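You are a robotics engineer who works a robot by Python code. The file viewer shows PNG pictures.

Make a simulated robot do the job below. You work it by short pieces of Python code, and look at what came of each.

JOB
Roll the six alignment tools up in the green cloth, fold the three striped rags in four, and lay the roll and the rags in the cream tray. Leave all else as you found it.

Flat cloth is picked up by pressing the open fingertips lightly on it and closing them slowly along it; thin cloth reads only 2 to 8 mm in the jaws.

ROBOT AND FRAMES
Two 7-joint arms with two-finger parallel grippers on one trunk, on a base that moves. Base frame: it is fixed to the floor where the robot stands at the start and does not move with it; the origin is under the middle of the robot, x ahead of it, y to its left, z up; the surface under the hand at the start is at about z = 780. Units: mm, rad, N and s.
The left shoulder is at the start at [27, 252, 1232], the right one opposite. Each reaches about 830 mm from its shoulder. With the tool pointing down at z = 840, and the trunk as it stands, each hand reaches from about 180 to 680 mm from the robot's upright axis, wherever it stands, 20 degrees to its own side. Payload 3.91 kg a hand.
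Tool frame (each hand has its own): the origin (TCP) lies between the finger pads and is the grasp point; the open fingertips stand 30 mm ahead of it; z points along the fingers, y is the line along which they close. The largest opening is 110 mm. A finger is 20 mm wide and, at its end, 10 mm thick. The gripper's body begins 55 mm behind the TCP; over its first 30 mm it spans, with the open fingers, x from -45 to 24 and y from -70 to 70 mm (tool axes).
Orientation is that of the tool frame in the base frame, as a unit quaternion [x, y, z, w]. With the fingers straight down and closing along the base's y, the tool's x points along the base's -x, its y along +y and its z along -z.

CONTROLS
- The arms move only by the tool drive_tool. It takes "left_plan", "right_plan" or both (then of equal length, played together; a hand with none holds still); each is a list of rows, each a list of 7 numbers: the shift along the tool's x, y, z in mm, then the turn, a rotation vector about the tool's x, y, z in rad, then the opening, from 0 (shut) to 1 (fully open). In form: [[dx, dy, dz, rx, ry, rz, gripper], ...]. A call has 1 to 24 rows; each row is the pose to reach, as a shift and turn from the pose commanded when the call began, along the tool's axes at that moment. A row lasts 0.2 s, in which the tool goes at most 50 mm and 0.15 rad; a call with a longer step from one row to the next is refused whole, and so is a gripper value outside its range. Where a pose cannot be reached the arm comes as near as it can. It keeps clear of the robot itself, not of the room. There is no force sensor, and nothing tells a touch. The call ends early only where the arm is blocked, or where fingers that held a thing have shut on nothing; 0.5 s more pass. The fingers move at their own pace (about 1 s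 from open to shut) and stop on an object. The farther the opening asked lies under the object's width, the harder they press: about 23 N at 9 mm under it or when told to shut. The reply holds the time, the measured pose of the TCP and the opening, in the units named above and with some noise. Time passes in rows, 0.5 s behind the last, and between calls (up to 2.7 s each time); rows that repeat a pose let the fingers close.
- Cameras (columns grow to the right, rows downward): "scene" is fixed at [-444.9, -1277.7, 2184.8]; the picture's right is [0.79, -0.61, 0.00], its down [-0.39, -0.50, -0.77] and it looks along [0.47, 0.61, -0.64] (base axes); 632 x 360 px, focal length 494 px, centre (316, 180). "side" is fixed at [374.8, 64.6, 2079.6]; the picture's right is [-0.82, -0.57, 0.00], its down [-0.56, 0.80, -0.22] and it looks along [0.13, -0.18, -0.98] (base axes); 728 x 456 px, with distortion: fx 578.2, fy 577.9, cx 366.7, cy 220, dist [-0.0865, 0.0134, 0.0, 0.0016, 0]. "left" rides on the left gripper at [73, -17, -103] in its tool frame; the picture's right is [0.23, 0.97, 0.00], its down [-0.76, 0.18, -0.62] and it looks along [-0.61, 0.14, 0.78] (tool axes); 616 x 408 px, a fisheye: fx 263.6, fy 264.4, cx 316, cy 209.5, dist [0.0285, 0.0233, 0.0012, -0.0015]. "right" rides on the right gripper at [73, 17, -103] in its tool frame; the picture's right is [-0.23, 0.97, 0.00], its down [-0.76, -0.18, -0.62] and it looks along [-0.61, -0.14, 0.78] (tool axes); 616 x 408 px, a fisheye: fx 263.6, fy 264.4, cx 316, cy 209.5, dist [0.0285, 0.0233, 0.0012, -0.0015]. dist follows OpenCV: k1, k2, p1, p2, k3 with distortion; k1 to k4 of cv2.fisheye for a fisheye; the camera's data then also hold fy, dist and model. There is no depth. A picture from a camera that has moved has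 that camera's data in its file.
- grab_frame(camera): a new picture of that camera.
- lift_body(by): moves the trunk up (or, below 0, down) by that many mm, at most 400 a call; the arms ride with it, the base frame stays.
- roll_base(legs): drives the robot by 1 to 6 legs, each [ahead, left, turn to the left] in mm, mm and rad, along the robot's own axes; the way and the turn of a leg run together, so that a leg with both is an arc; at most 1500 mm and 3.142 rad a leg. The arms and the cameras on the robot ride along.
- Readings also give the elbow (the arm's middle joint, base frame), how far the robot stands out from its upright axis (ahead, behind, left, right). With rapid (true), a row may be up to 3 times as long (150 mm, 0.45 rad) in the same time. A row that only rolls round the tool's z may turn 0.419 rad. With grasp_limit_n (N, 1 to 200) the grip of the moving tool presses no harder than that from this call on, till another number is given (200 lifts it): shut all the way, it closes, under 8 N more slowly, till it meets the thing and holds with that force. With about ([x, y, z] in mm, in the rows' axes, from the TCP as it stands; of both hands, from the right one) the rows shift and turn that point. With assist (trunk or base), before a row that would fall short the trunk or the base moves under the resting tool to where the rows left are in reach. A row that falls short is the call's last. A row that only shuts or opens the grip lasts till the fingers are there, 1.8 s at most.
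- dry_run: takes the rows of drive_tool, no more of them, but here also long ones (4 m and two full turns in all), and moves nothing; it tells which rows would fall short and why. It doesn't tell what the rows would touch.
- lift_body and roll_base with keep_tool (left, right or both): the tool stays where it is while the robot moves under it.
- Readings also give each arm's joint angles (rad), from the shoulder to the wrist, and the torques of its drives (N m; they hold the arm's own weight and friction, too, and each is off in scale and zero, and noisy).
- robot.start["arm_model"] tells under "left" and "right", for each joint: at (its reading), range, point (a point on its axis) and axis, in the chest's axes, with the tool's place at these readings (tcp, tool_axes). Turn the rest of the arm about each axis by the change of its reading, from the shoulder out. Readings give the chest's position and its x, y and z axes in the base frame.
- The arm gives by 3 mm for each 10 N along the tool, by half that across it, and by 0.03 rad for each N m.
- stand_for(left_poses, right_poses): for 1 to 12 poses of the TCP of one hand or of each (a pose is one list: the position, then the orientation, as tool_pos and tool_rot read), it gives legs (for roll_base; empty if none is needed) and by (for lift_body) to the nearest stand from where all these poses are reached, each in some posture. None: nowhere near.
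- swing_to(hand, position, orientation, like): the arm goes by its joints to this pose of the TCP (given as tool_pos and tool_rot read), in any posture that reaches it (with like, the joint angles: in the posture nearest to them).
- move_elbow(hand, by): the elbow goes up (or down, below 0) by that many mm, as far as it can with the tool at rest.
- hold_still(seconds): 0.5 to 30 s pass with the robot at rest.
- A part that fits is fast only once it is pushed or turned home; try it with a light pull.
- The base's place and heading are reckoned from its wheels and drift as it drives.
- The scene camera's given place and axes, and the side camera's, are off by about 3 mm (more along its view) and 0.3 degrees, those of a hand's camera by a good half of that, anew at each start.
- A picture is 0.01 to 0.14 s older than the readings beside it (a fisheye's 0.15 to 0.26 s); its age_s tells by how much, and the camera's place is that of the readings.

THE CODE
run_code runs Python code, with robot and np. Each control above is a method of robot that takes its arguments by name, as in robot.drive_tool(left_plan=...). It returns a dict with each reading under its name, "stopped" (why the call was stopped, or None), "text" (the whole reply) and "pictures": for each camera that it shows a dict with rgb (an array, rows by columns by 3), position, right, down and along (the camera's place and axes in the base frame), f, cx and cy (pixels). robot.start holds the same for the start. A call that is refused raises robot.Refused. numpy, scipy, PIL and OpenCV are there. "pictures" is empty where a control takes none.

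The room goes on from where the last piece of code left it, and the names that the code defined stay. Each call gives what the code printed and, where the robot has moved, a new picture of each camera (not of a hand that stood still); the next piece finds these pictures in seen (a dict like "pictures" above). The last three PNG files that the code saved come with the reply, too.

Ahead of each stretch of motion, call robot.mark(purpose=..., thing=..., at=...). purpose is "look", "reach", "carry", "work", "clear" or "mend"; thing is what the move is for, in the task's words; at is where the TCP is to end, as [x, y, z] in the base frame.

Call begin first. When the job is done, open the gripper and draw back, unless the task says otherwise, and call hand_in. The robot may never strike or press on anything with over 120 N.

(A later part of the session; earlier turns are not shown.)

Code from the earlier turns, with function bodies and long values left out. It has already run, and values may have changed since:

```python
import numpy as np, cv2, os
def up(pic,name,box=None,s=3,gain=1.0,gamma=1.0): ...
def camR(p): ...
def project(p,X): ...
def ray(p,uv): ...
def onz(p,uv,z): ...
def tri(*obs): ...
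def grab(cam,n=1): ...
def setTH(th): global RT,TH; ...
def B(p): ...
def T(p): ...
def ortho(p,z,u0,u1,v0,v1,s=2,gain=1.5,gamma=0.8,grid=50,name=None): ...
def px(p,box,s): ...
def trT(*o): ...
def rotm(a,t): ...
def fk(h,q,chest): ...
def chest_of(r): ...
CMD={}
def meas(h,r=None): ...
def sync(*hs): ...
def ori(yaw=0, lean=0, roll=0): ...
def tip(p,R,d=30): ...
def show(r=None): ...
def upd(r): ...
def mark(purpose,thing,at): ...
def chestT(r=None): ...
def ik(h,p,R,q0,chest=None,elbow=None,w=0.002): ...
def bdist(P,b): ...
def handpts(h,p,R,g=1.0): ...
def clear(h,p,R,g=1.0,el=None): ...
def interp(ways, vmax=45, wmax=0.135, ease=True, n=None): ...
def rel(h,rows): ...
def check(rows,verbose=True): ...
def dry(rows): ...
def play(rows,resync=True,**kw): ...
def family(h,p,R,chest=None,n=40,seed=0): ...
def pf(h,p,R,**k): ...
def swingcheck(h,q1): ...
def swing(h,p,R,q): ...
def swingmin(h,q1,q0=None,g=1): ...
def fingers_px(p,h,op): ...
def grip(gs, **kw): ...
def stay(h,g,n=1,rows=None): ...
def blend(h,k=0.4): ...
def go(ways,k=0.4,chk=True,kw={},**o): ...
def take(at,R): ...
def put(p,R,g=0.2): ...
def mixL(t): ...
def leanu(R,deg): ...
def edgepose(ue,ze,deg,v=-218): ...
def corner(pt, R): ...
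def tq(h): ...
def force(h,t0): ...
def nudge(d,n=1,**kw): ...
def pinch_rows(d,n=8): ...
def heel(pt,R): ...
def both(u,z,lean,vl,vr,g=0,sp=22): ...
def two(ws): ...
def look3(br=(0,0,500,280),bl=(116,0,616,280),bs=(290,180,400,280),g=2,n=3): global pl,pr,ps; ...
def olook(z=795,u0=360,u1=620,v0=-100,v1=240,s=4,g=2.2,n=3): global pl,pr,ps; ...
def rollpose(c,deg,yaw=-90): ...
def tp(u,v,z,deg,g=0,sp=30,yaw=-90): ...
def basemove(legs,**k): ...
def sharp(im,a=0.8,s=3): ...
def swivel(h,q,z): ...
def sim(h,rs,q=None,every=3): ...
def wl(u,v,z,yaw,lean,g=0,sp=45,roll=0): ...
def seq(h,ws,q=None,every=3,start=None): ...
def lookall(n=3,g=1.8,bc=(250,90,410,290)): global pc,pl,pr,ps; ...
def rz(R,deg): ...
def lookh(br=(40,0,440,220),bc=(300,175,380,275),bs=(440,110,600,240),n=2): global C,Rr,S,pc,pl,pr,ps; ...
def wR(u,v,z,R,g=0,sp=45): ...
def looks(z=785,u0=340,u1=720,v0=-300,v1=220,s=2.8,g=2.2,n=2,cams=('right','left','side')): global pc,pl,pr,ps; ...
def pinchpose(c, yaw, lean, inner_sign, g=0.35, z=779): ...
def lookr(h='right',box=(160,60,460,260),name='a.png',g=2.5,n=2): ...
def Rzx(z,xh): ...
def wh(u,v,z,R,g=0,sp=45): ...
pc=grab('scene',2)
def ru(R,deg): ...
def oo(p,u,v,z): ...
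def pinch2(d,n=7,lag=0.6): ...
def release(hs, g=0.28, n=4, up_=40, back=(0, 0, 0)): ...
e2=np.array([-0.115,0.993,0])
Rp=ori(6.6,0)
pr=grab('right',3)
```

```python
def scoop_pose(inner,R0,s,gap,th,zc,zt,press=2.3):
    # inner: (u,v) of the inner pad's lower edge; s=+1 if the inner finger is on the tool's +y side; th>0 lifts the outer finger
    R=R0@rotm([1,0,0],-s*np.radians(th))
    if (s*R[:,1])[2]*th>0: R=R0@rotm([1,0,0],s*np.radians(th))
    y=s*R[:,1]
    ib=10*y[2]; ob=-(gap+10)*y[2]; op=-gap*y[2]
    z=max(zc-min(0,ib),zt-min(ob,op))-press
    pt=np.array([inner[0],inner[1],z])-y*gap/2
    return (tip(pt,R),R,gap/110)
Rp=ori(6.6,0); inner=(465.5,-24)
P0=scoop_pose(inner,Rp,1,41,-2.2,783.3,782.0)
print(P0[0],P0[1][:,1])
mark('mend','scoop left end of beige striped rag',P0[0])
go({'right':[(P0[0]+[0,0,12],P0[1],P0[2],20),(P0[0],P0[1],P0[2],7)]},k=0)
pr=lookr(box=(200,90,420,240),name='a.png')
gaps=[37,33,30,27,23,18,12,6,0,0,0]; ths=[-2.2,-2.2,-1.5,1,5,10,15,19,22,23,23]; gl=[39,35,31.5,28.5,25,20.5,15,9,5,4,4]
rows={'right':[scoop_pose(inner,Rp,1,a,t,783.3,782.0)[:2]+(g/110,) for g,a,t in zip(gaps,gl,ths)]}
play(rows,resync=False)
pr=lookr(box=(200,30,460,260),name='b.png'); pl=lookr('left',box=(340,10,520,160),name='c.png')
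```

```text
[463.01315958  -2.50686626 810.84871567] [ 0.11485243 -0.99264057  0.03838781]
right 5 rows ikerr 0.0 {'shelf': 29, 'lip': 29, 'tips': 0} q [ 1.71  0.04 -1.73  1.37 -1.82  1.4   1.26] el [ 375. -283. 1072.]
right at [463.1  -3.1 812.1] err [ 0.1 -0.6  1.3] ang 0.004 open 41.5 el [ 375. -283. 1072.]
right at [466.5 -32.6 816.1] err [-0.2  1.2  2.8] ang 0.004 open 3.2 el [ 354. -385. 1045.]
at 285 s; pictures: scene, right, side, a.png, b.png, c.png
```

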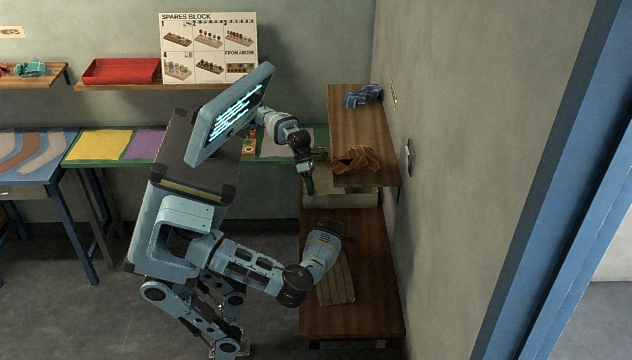

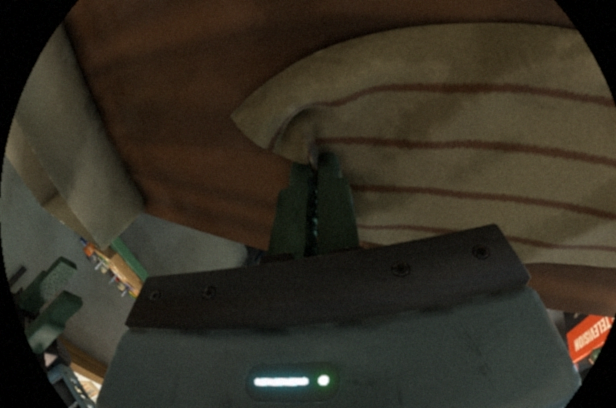

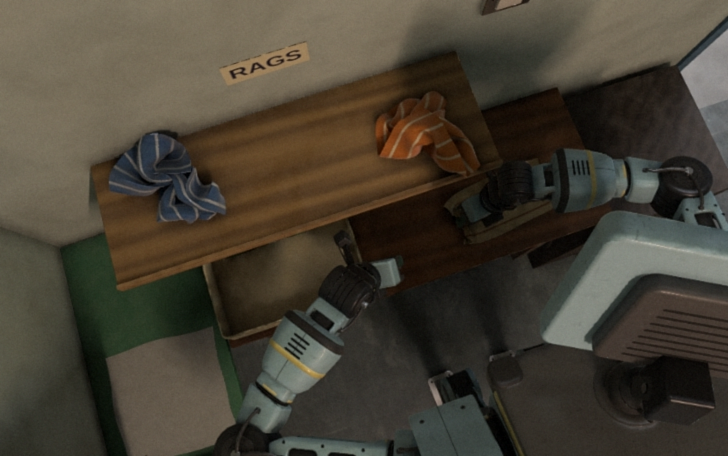

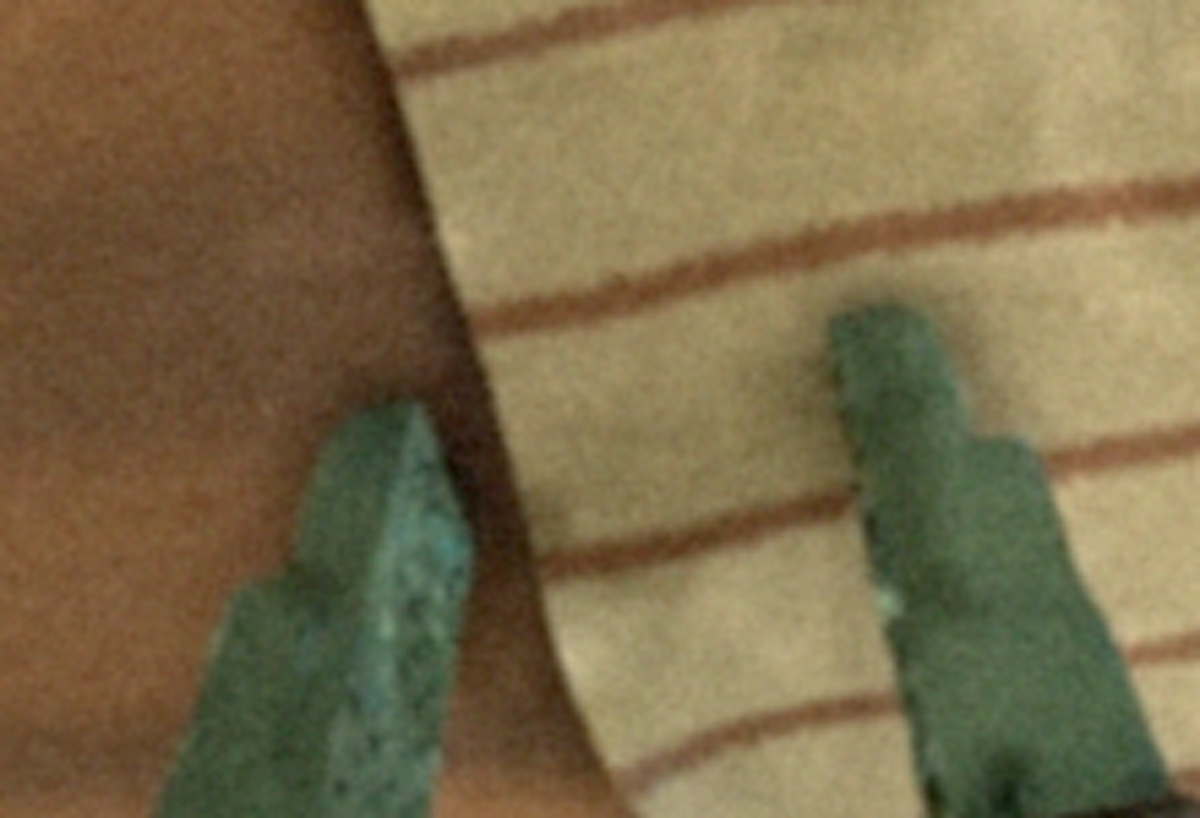

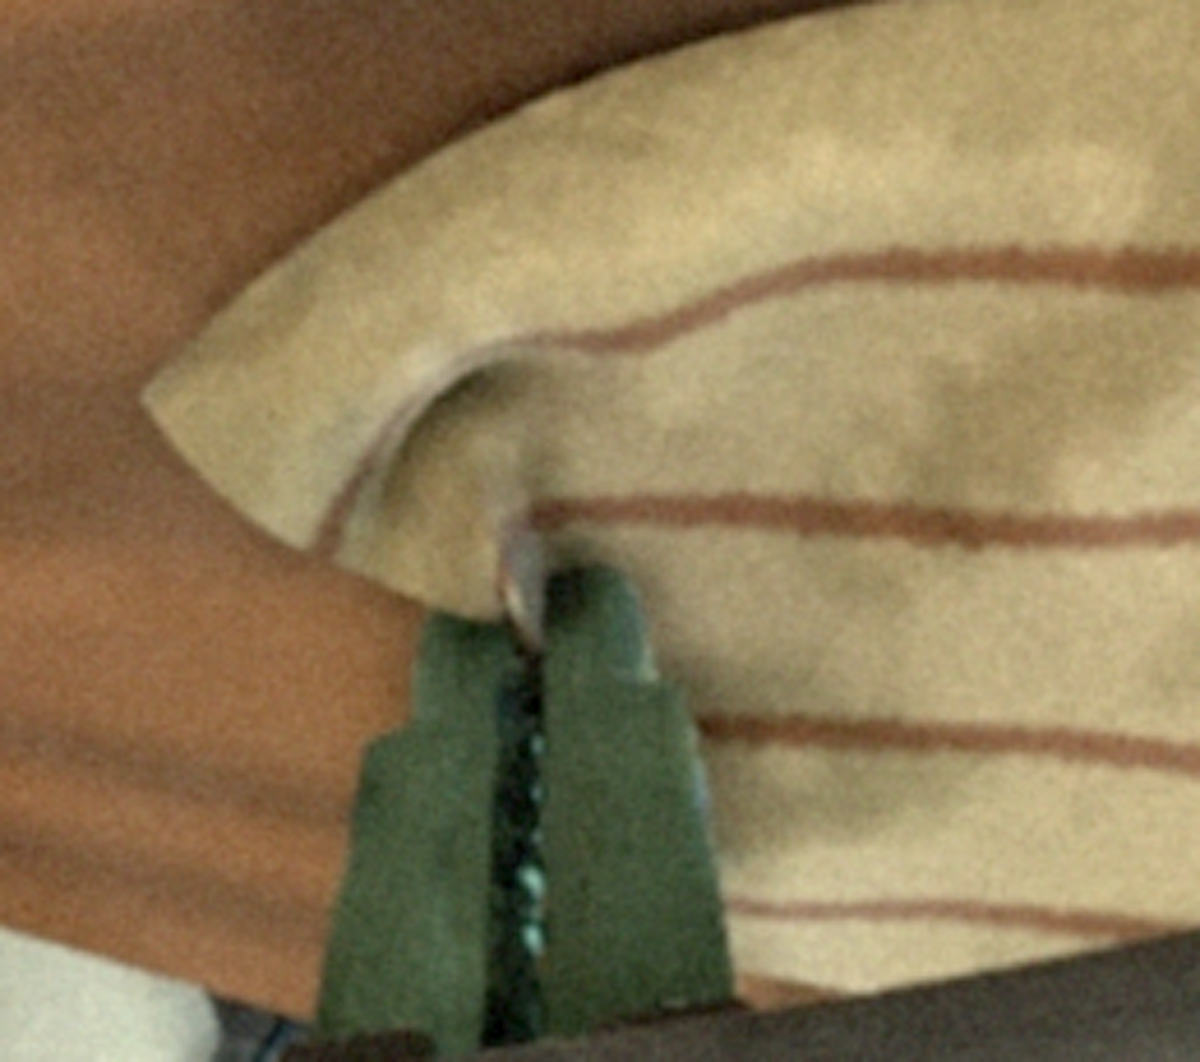

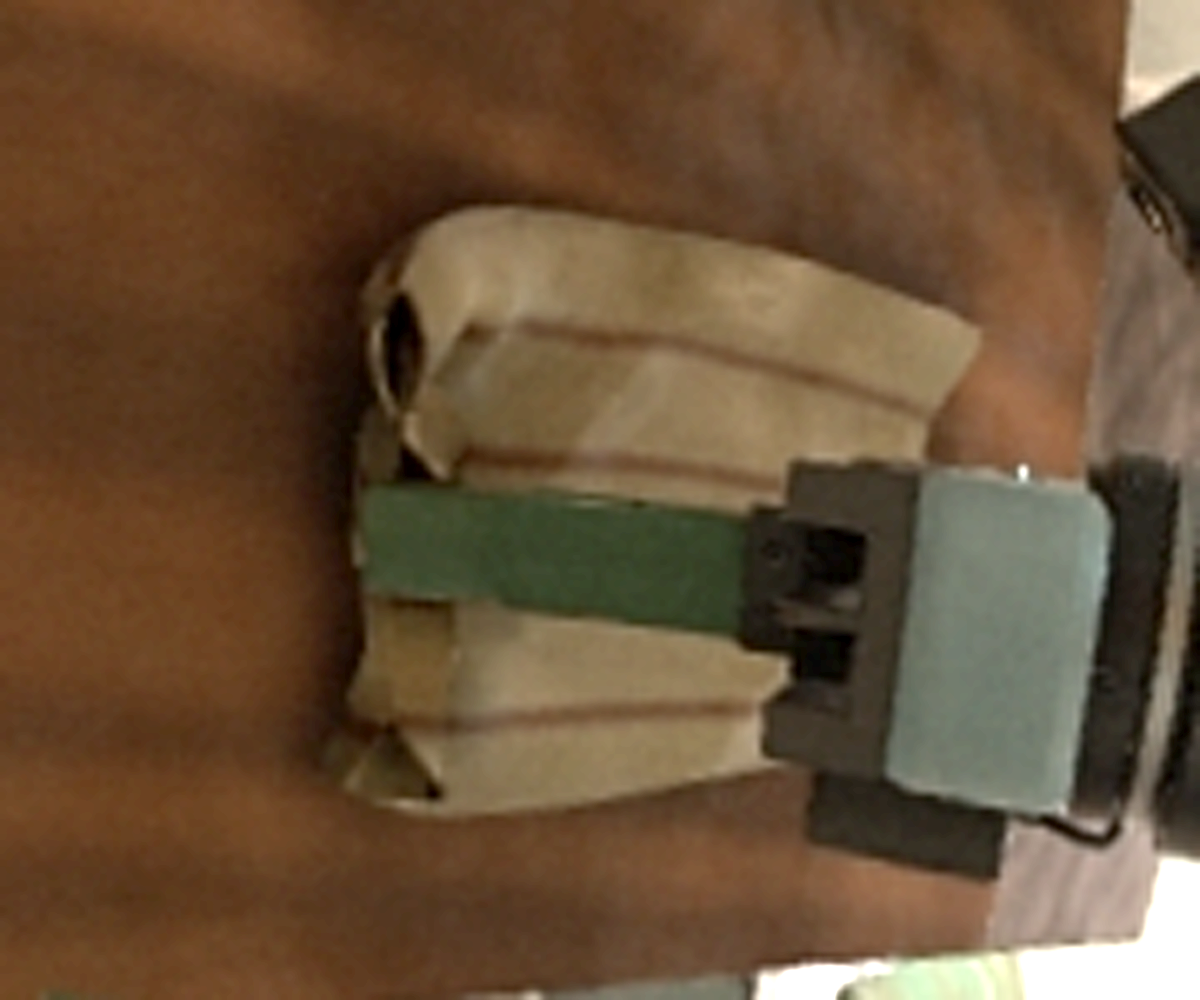

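```python
mark('work','fold beige striped rag in four',[469,-45,870])
Rr_=CMD['right'][1]
go({'right':[wR(466,-22,795,Rr_,0,6),wR(469,-42,840,ru(Rp,25),0,18)]},k=0.5)
pr=lookr(box=(160,30,460,260),name='a.png'); pl=lookr('left',box=(340,10,540,160),name='b.png')
```

```text
right 6 rows ikerr 0.0 {'table': 58, 'tips': 3} q [ 1.66  0.46 -1.54  1.72 -1.73  1.09  1.11] el [ 350. -419. 1069.]
right at [469.2 -54.8 866.9] err [ 0.2 -0.1 -0.3] ang 0.007 open 3.3 el [ 350. -419. 1067.]
at 287 s; pictures: scene, right, side, a.png, b.png
```

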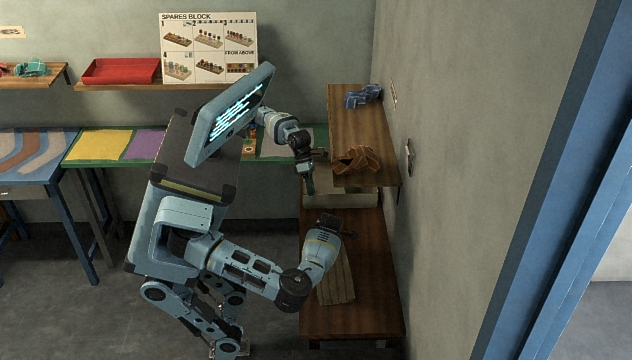

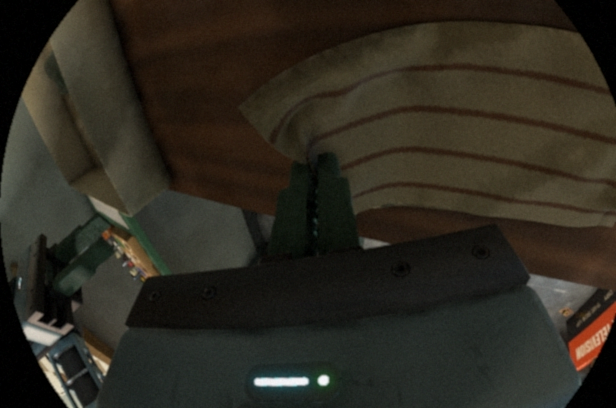

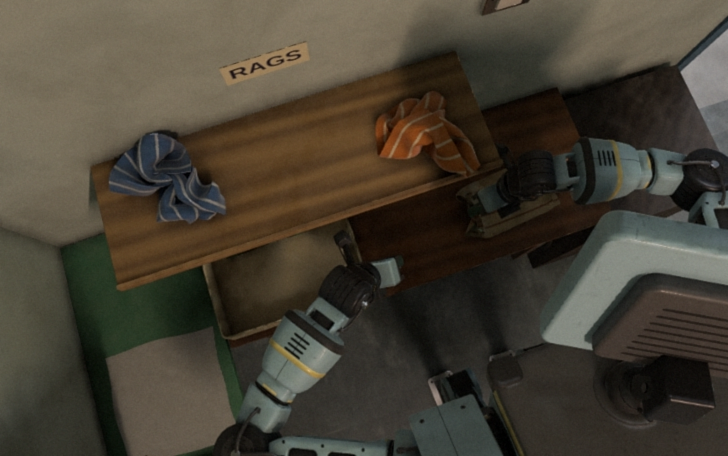

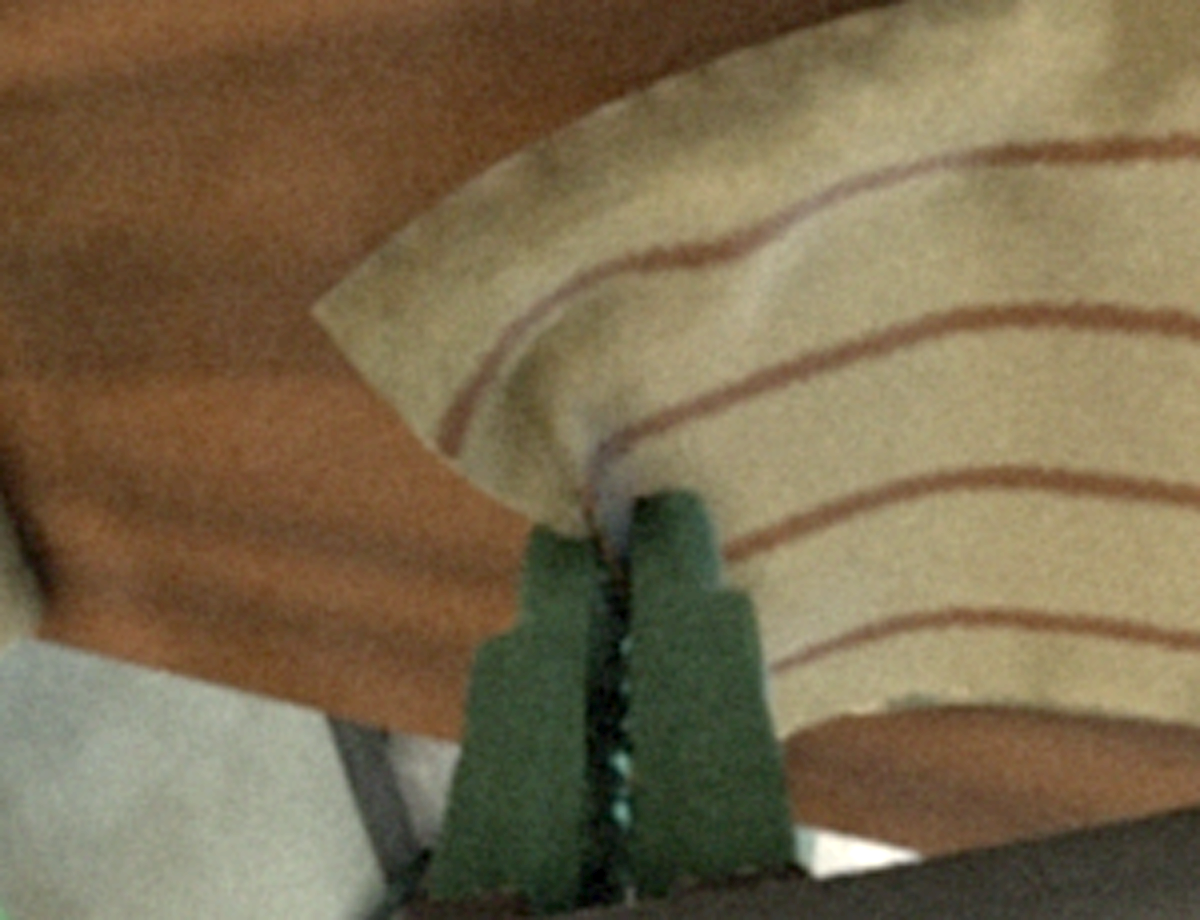

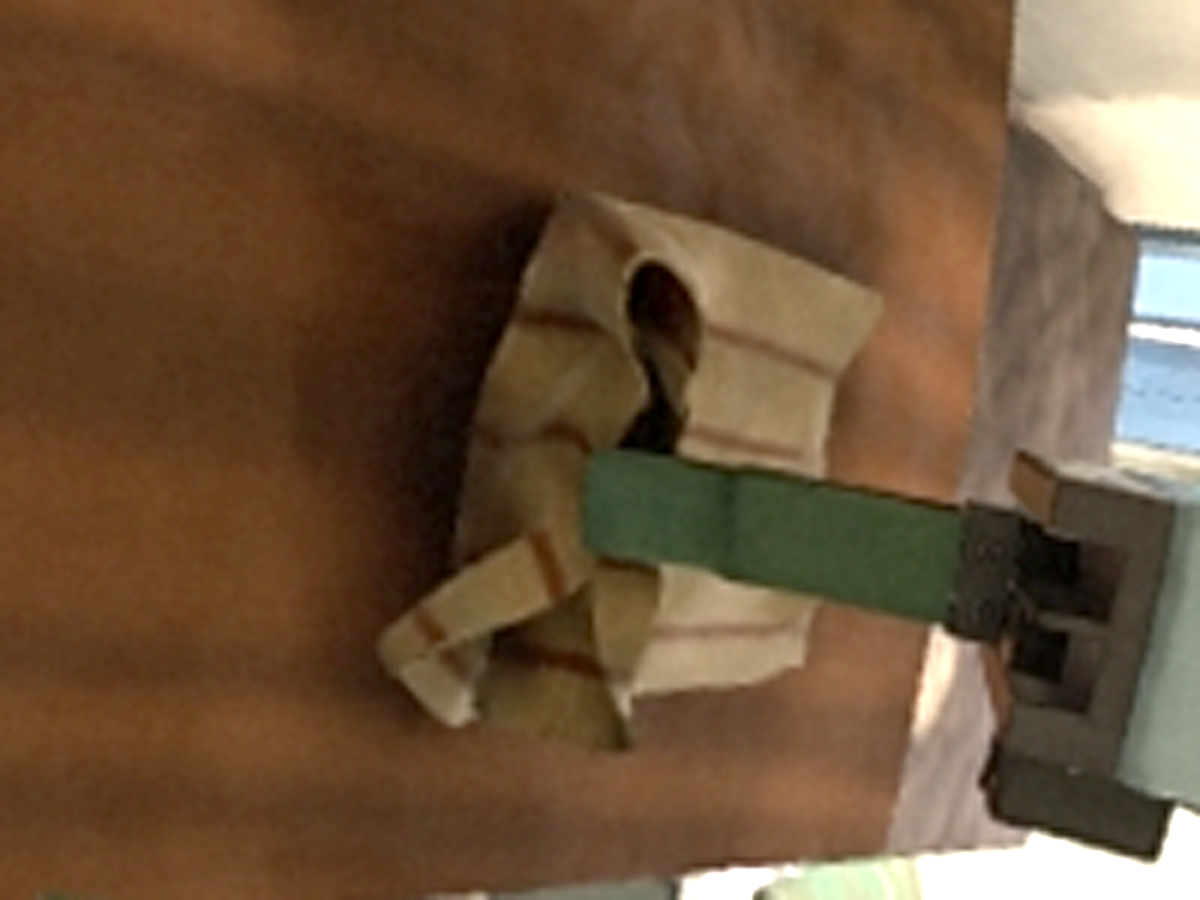

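```python
looks(z=782,u0=350,u1=600,v0=-320,v1=40,s=3.8,cams=('side','left','right'))
```

```text
at 287 s; pictures: a.png, b.png, c.png
```

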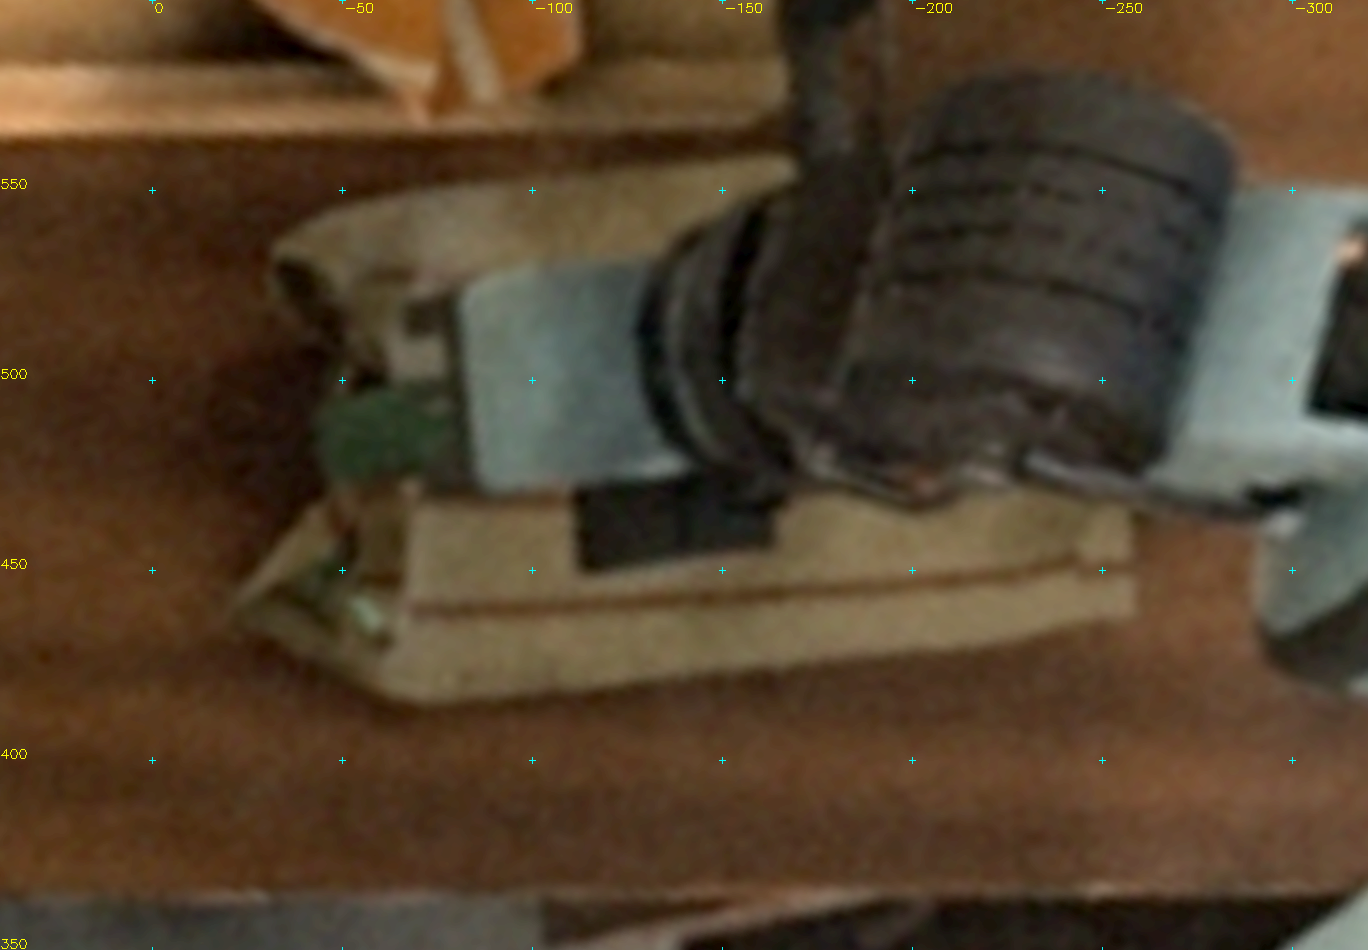

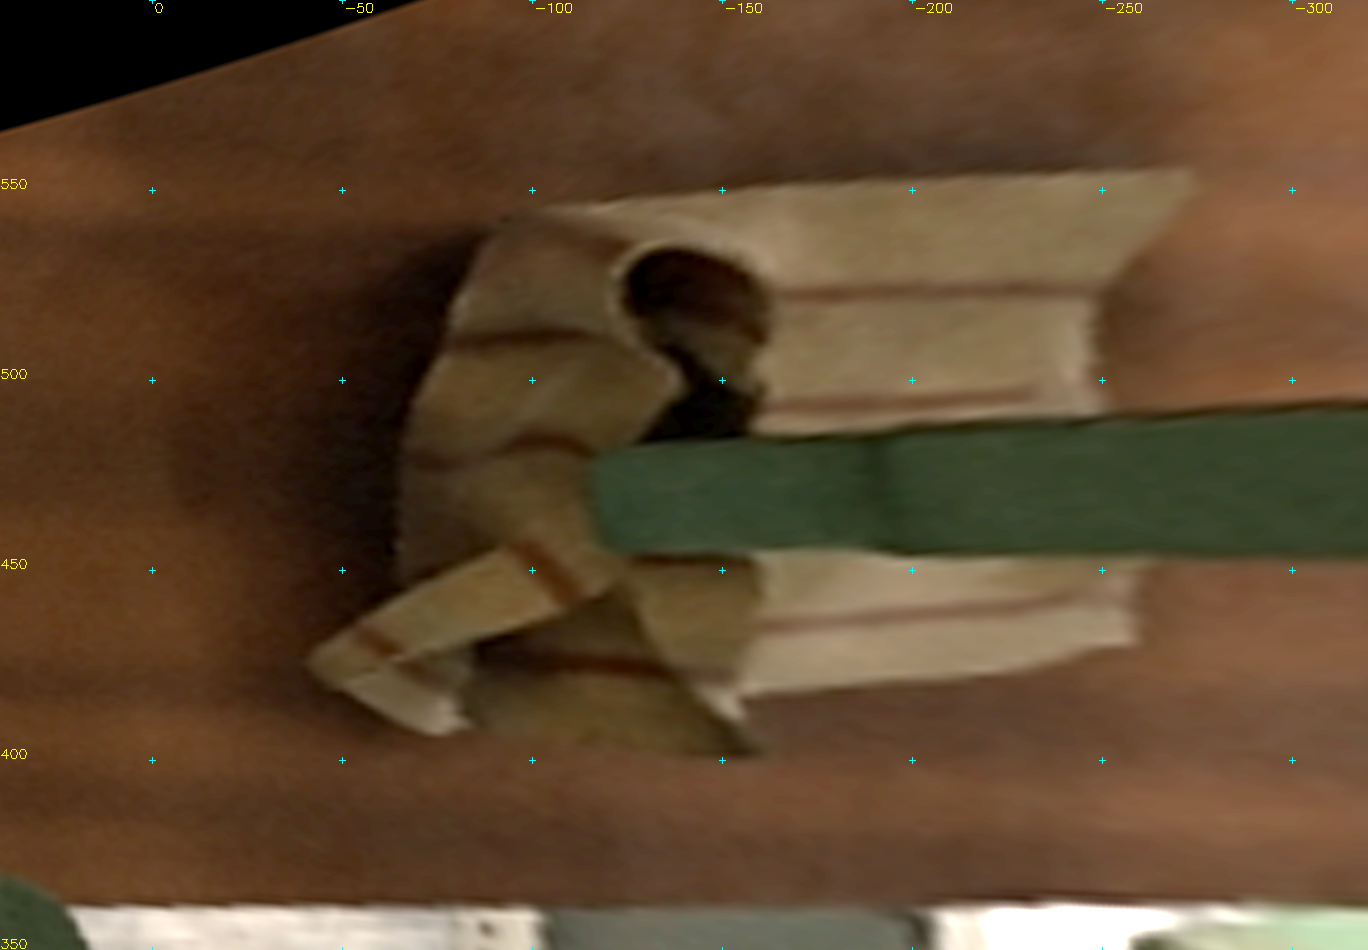

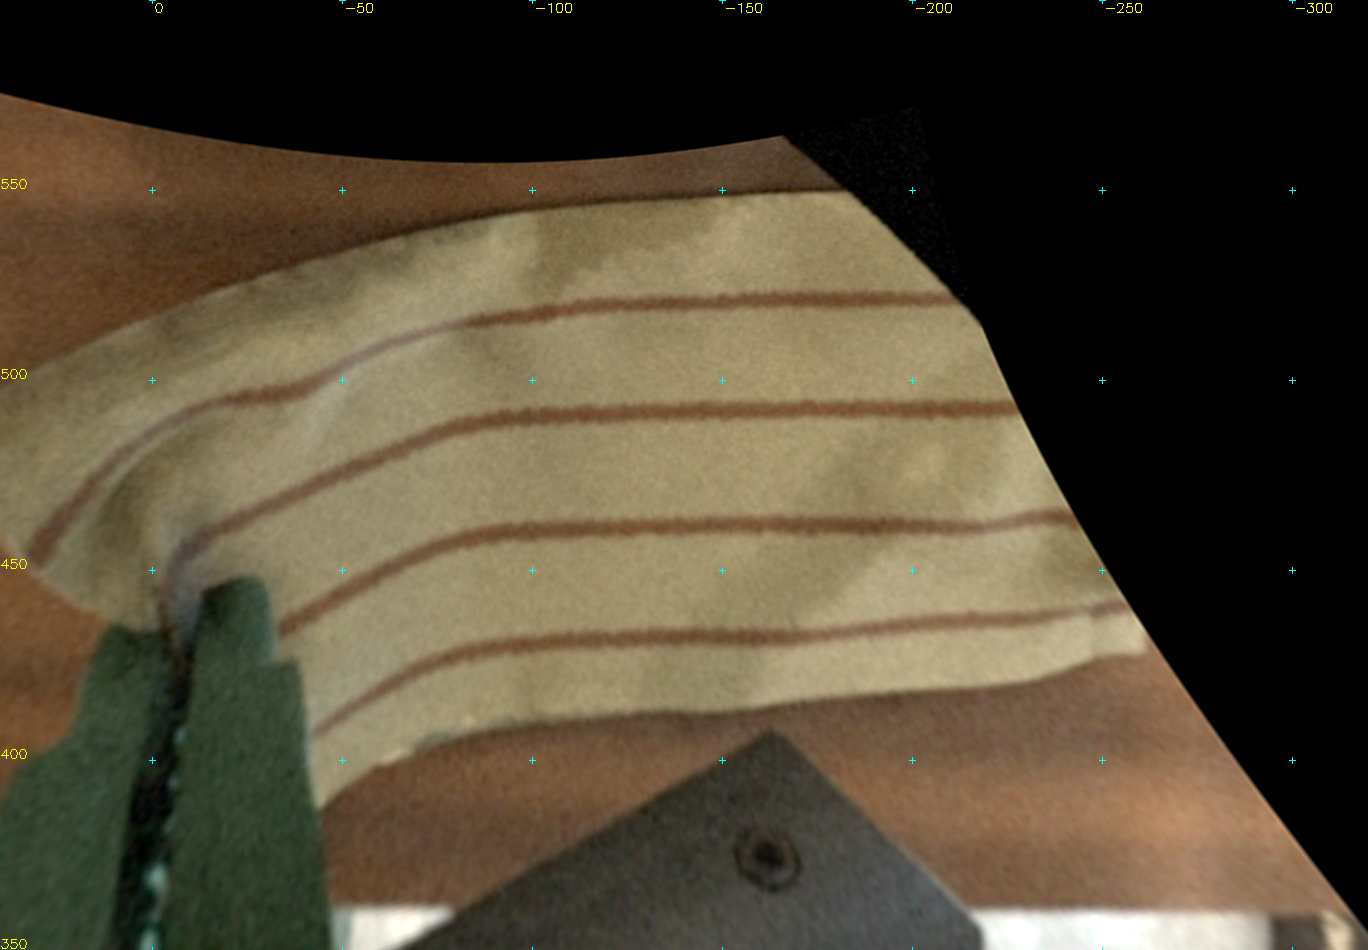

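```python
Rw=[wR(476,-100,882,ru(Rp,32),0,25),wR(483,-165,864,ru(Rp,40),0,25),wR(488,-203,818,ru(Rp,47),0,20)]
mark('work','fold beige striped rag in four',Rw[-1][0])
go({'right':Rw})
looks(z=786,u0=350,u1=600,v0=-320,v1=-40,s=4.5,cams=('side','left','right'))
```

```text
right 10 rows ikerr 0.0 {'table': 41, 'tips': 30} q [ 1.36  0.9  -1.29  1.64 -1.21  0.92  0.27] el [ 245. -541. 1038.]
right at [ 487.2 -225.   837.9] err [-0.8 -0.  -0.6] ang 0.007 open 3.3 el [ 244. -542. 1040.]
at 289 s; pictures: scene, right, side, a.png, b.png, c.png
```

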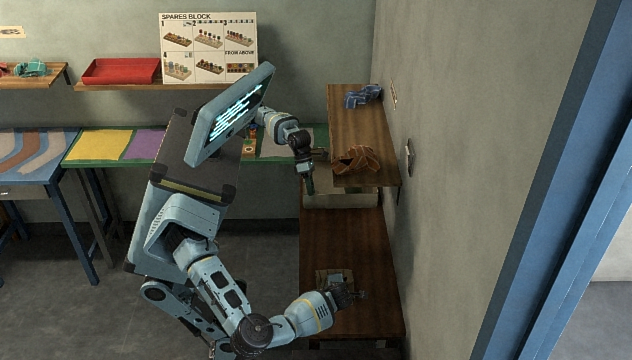

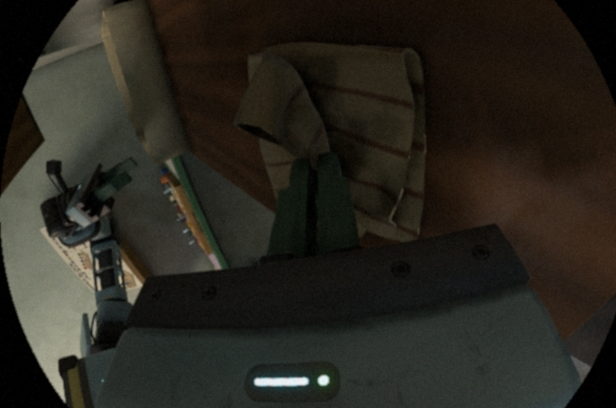

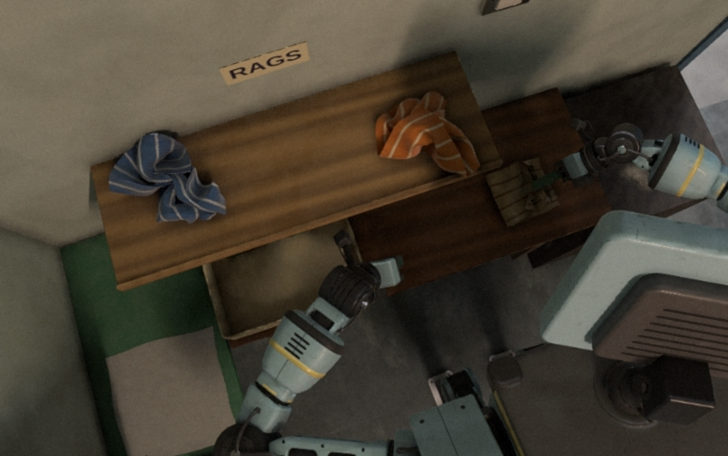

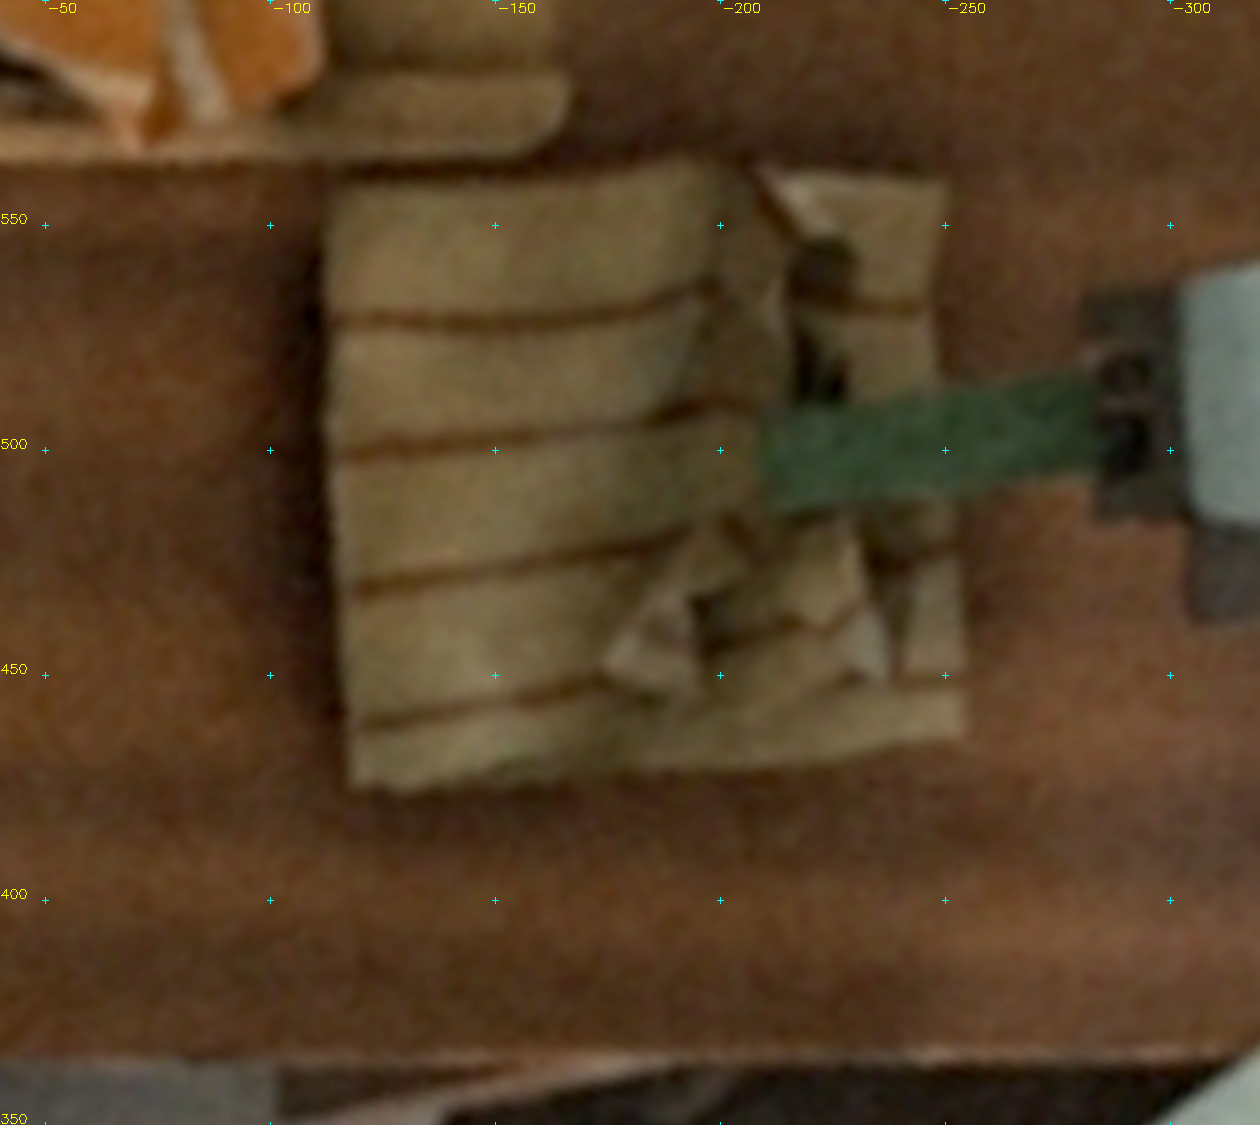

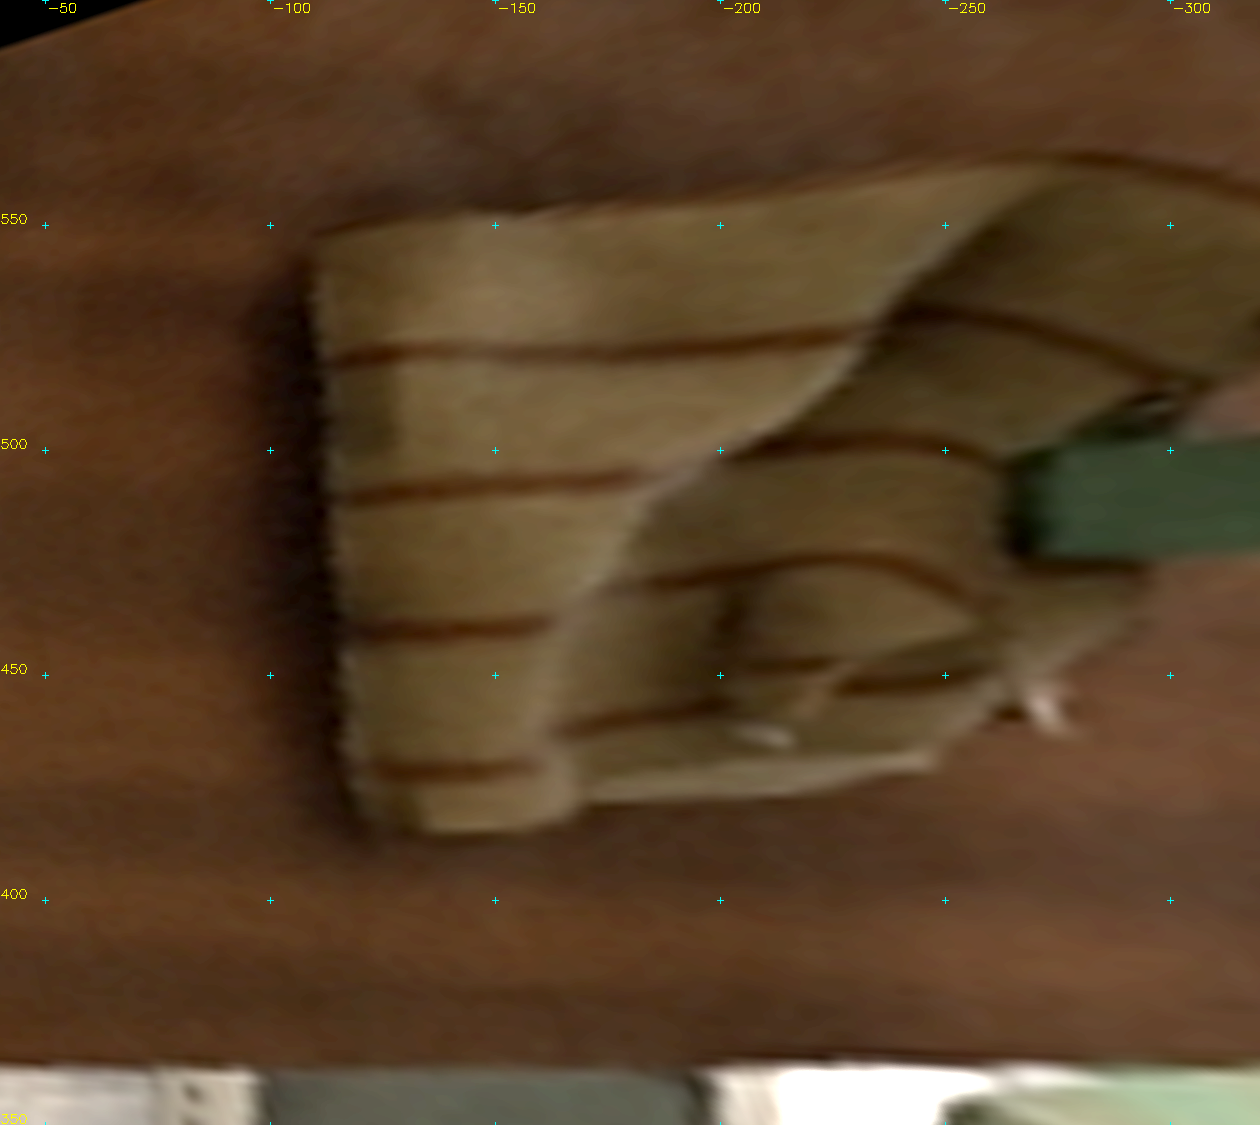

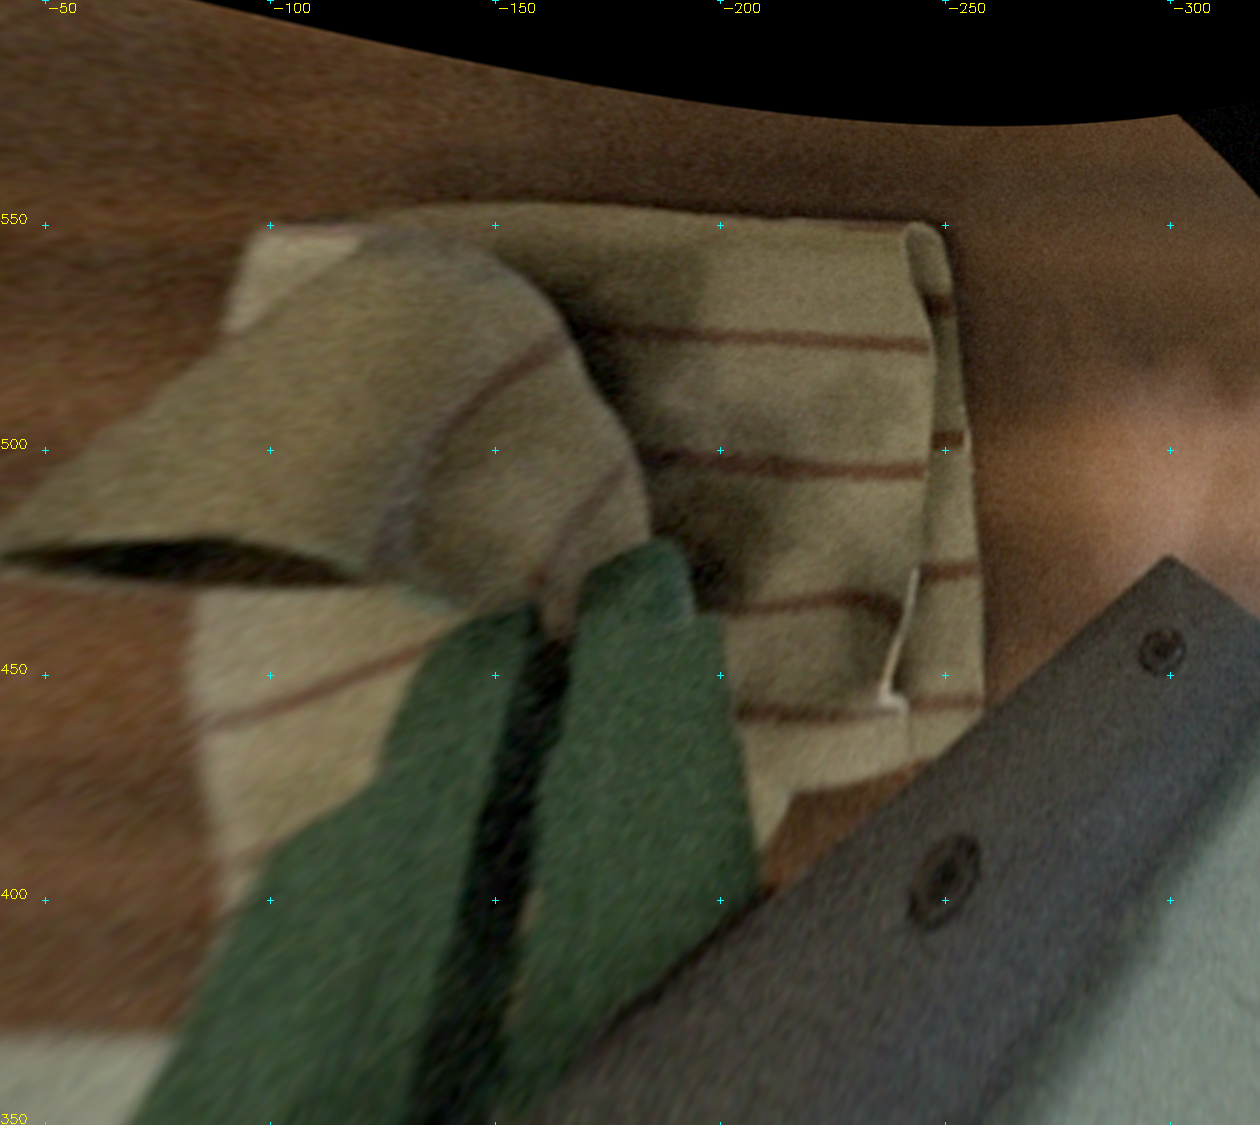

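```python
show()
looks(785,380,640,-330,-50,3,cams=('side','right','left'))
```

```text
left tcp [406.  186.7 931.3] z [ 0.2  -0.49 -0.85] x [ 0.96 -0.05  0.26] open 31.4 elbow [ 164.  512. 1085.] q [ 1.2   1.23 -0.94  2.26 -1.7   1.08  0.8 ]
right tcp [ 487.2 -225.   837.9] z [ 0.01  0.73 -0.68] x [0.99 0.07 0.09] open 3.3 elbow [ 244. -542. 1040.] q [ 1.36  0.9  -1.3   1.65 -1.2   0.91  0.27]
t 289.0 stopped None chest [  38.  -45. 1175.]
at 289 s; pictures: a.png, b.png, c.png
```

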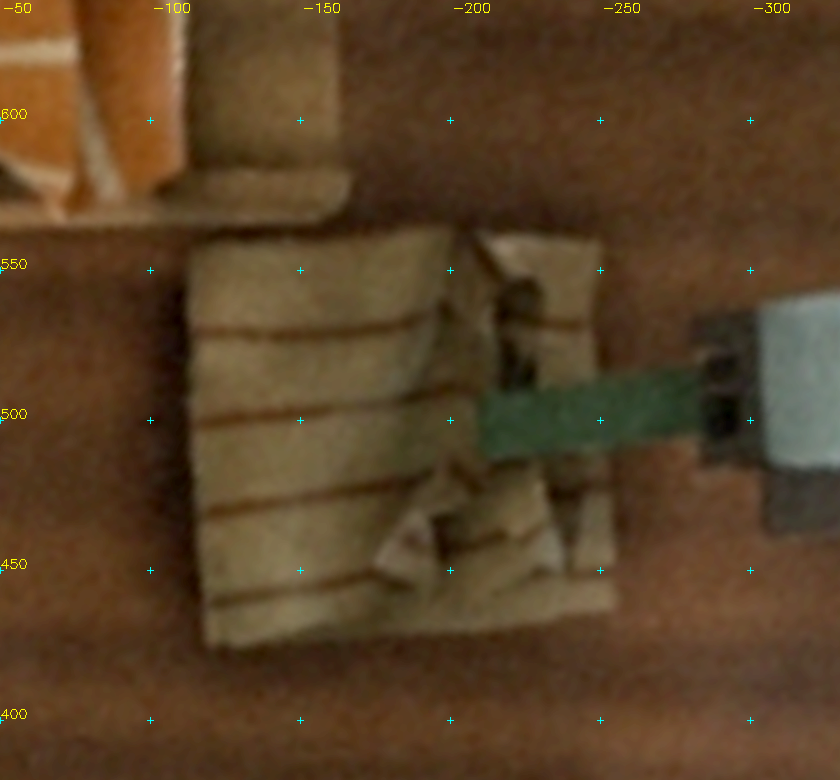

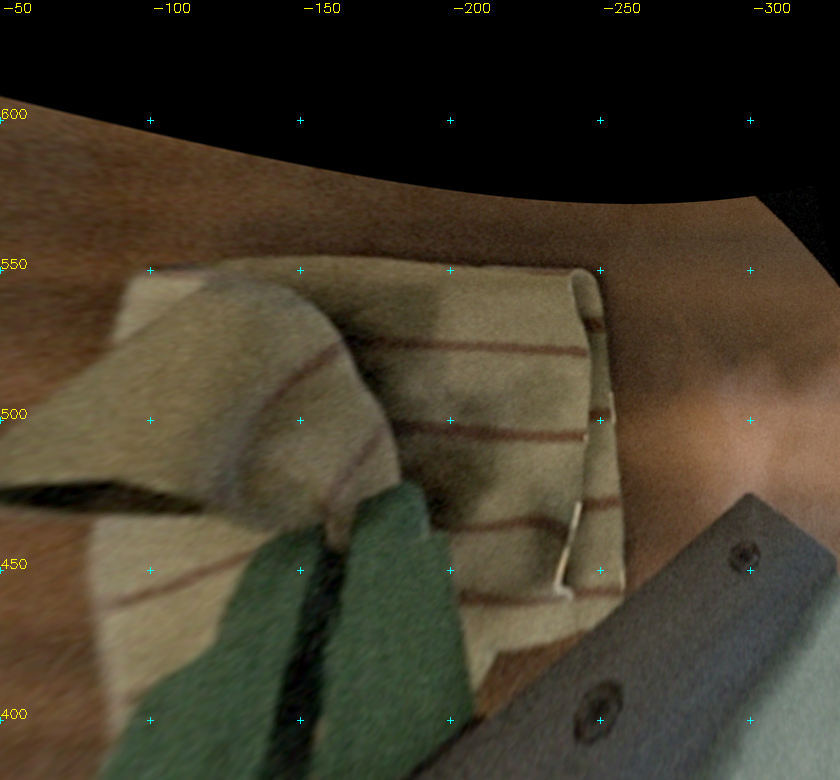

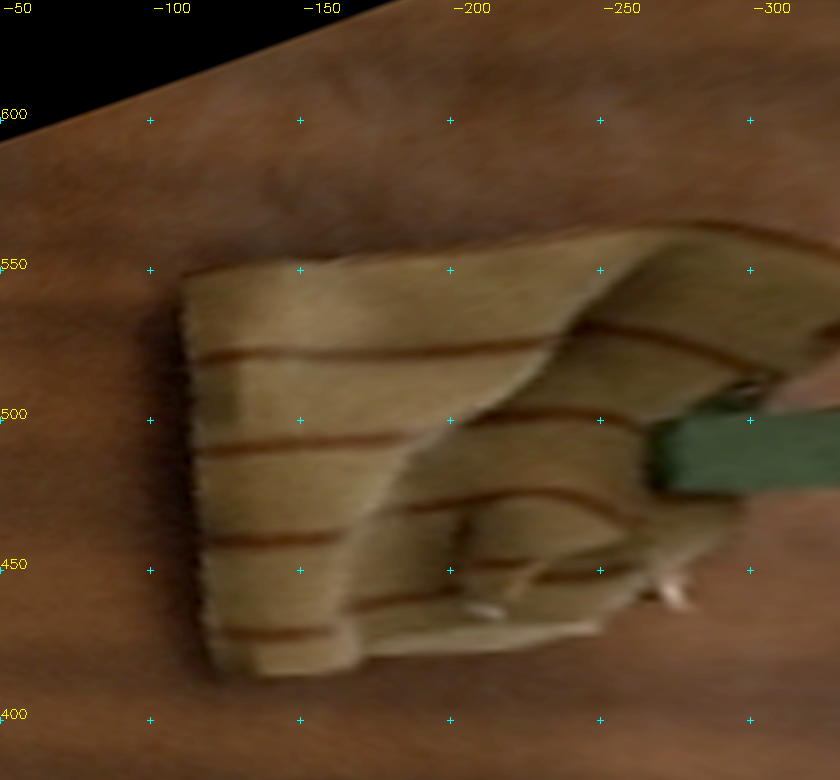

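```python
up(pr,'a.png',box=(100,20,520,340),s=2.8,gain=2,gamma=0.8)
up(pl,'b.png',box=(0,0,616,408),s=2,gain=2,gamma=0.8)
up(pc,'c.png',box=(200,40,480,240),s=4,gain=1.5,gamma=0.8)
```

```text
at 289 s; pictures: a.png, b.png, c.png
```

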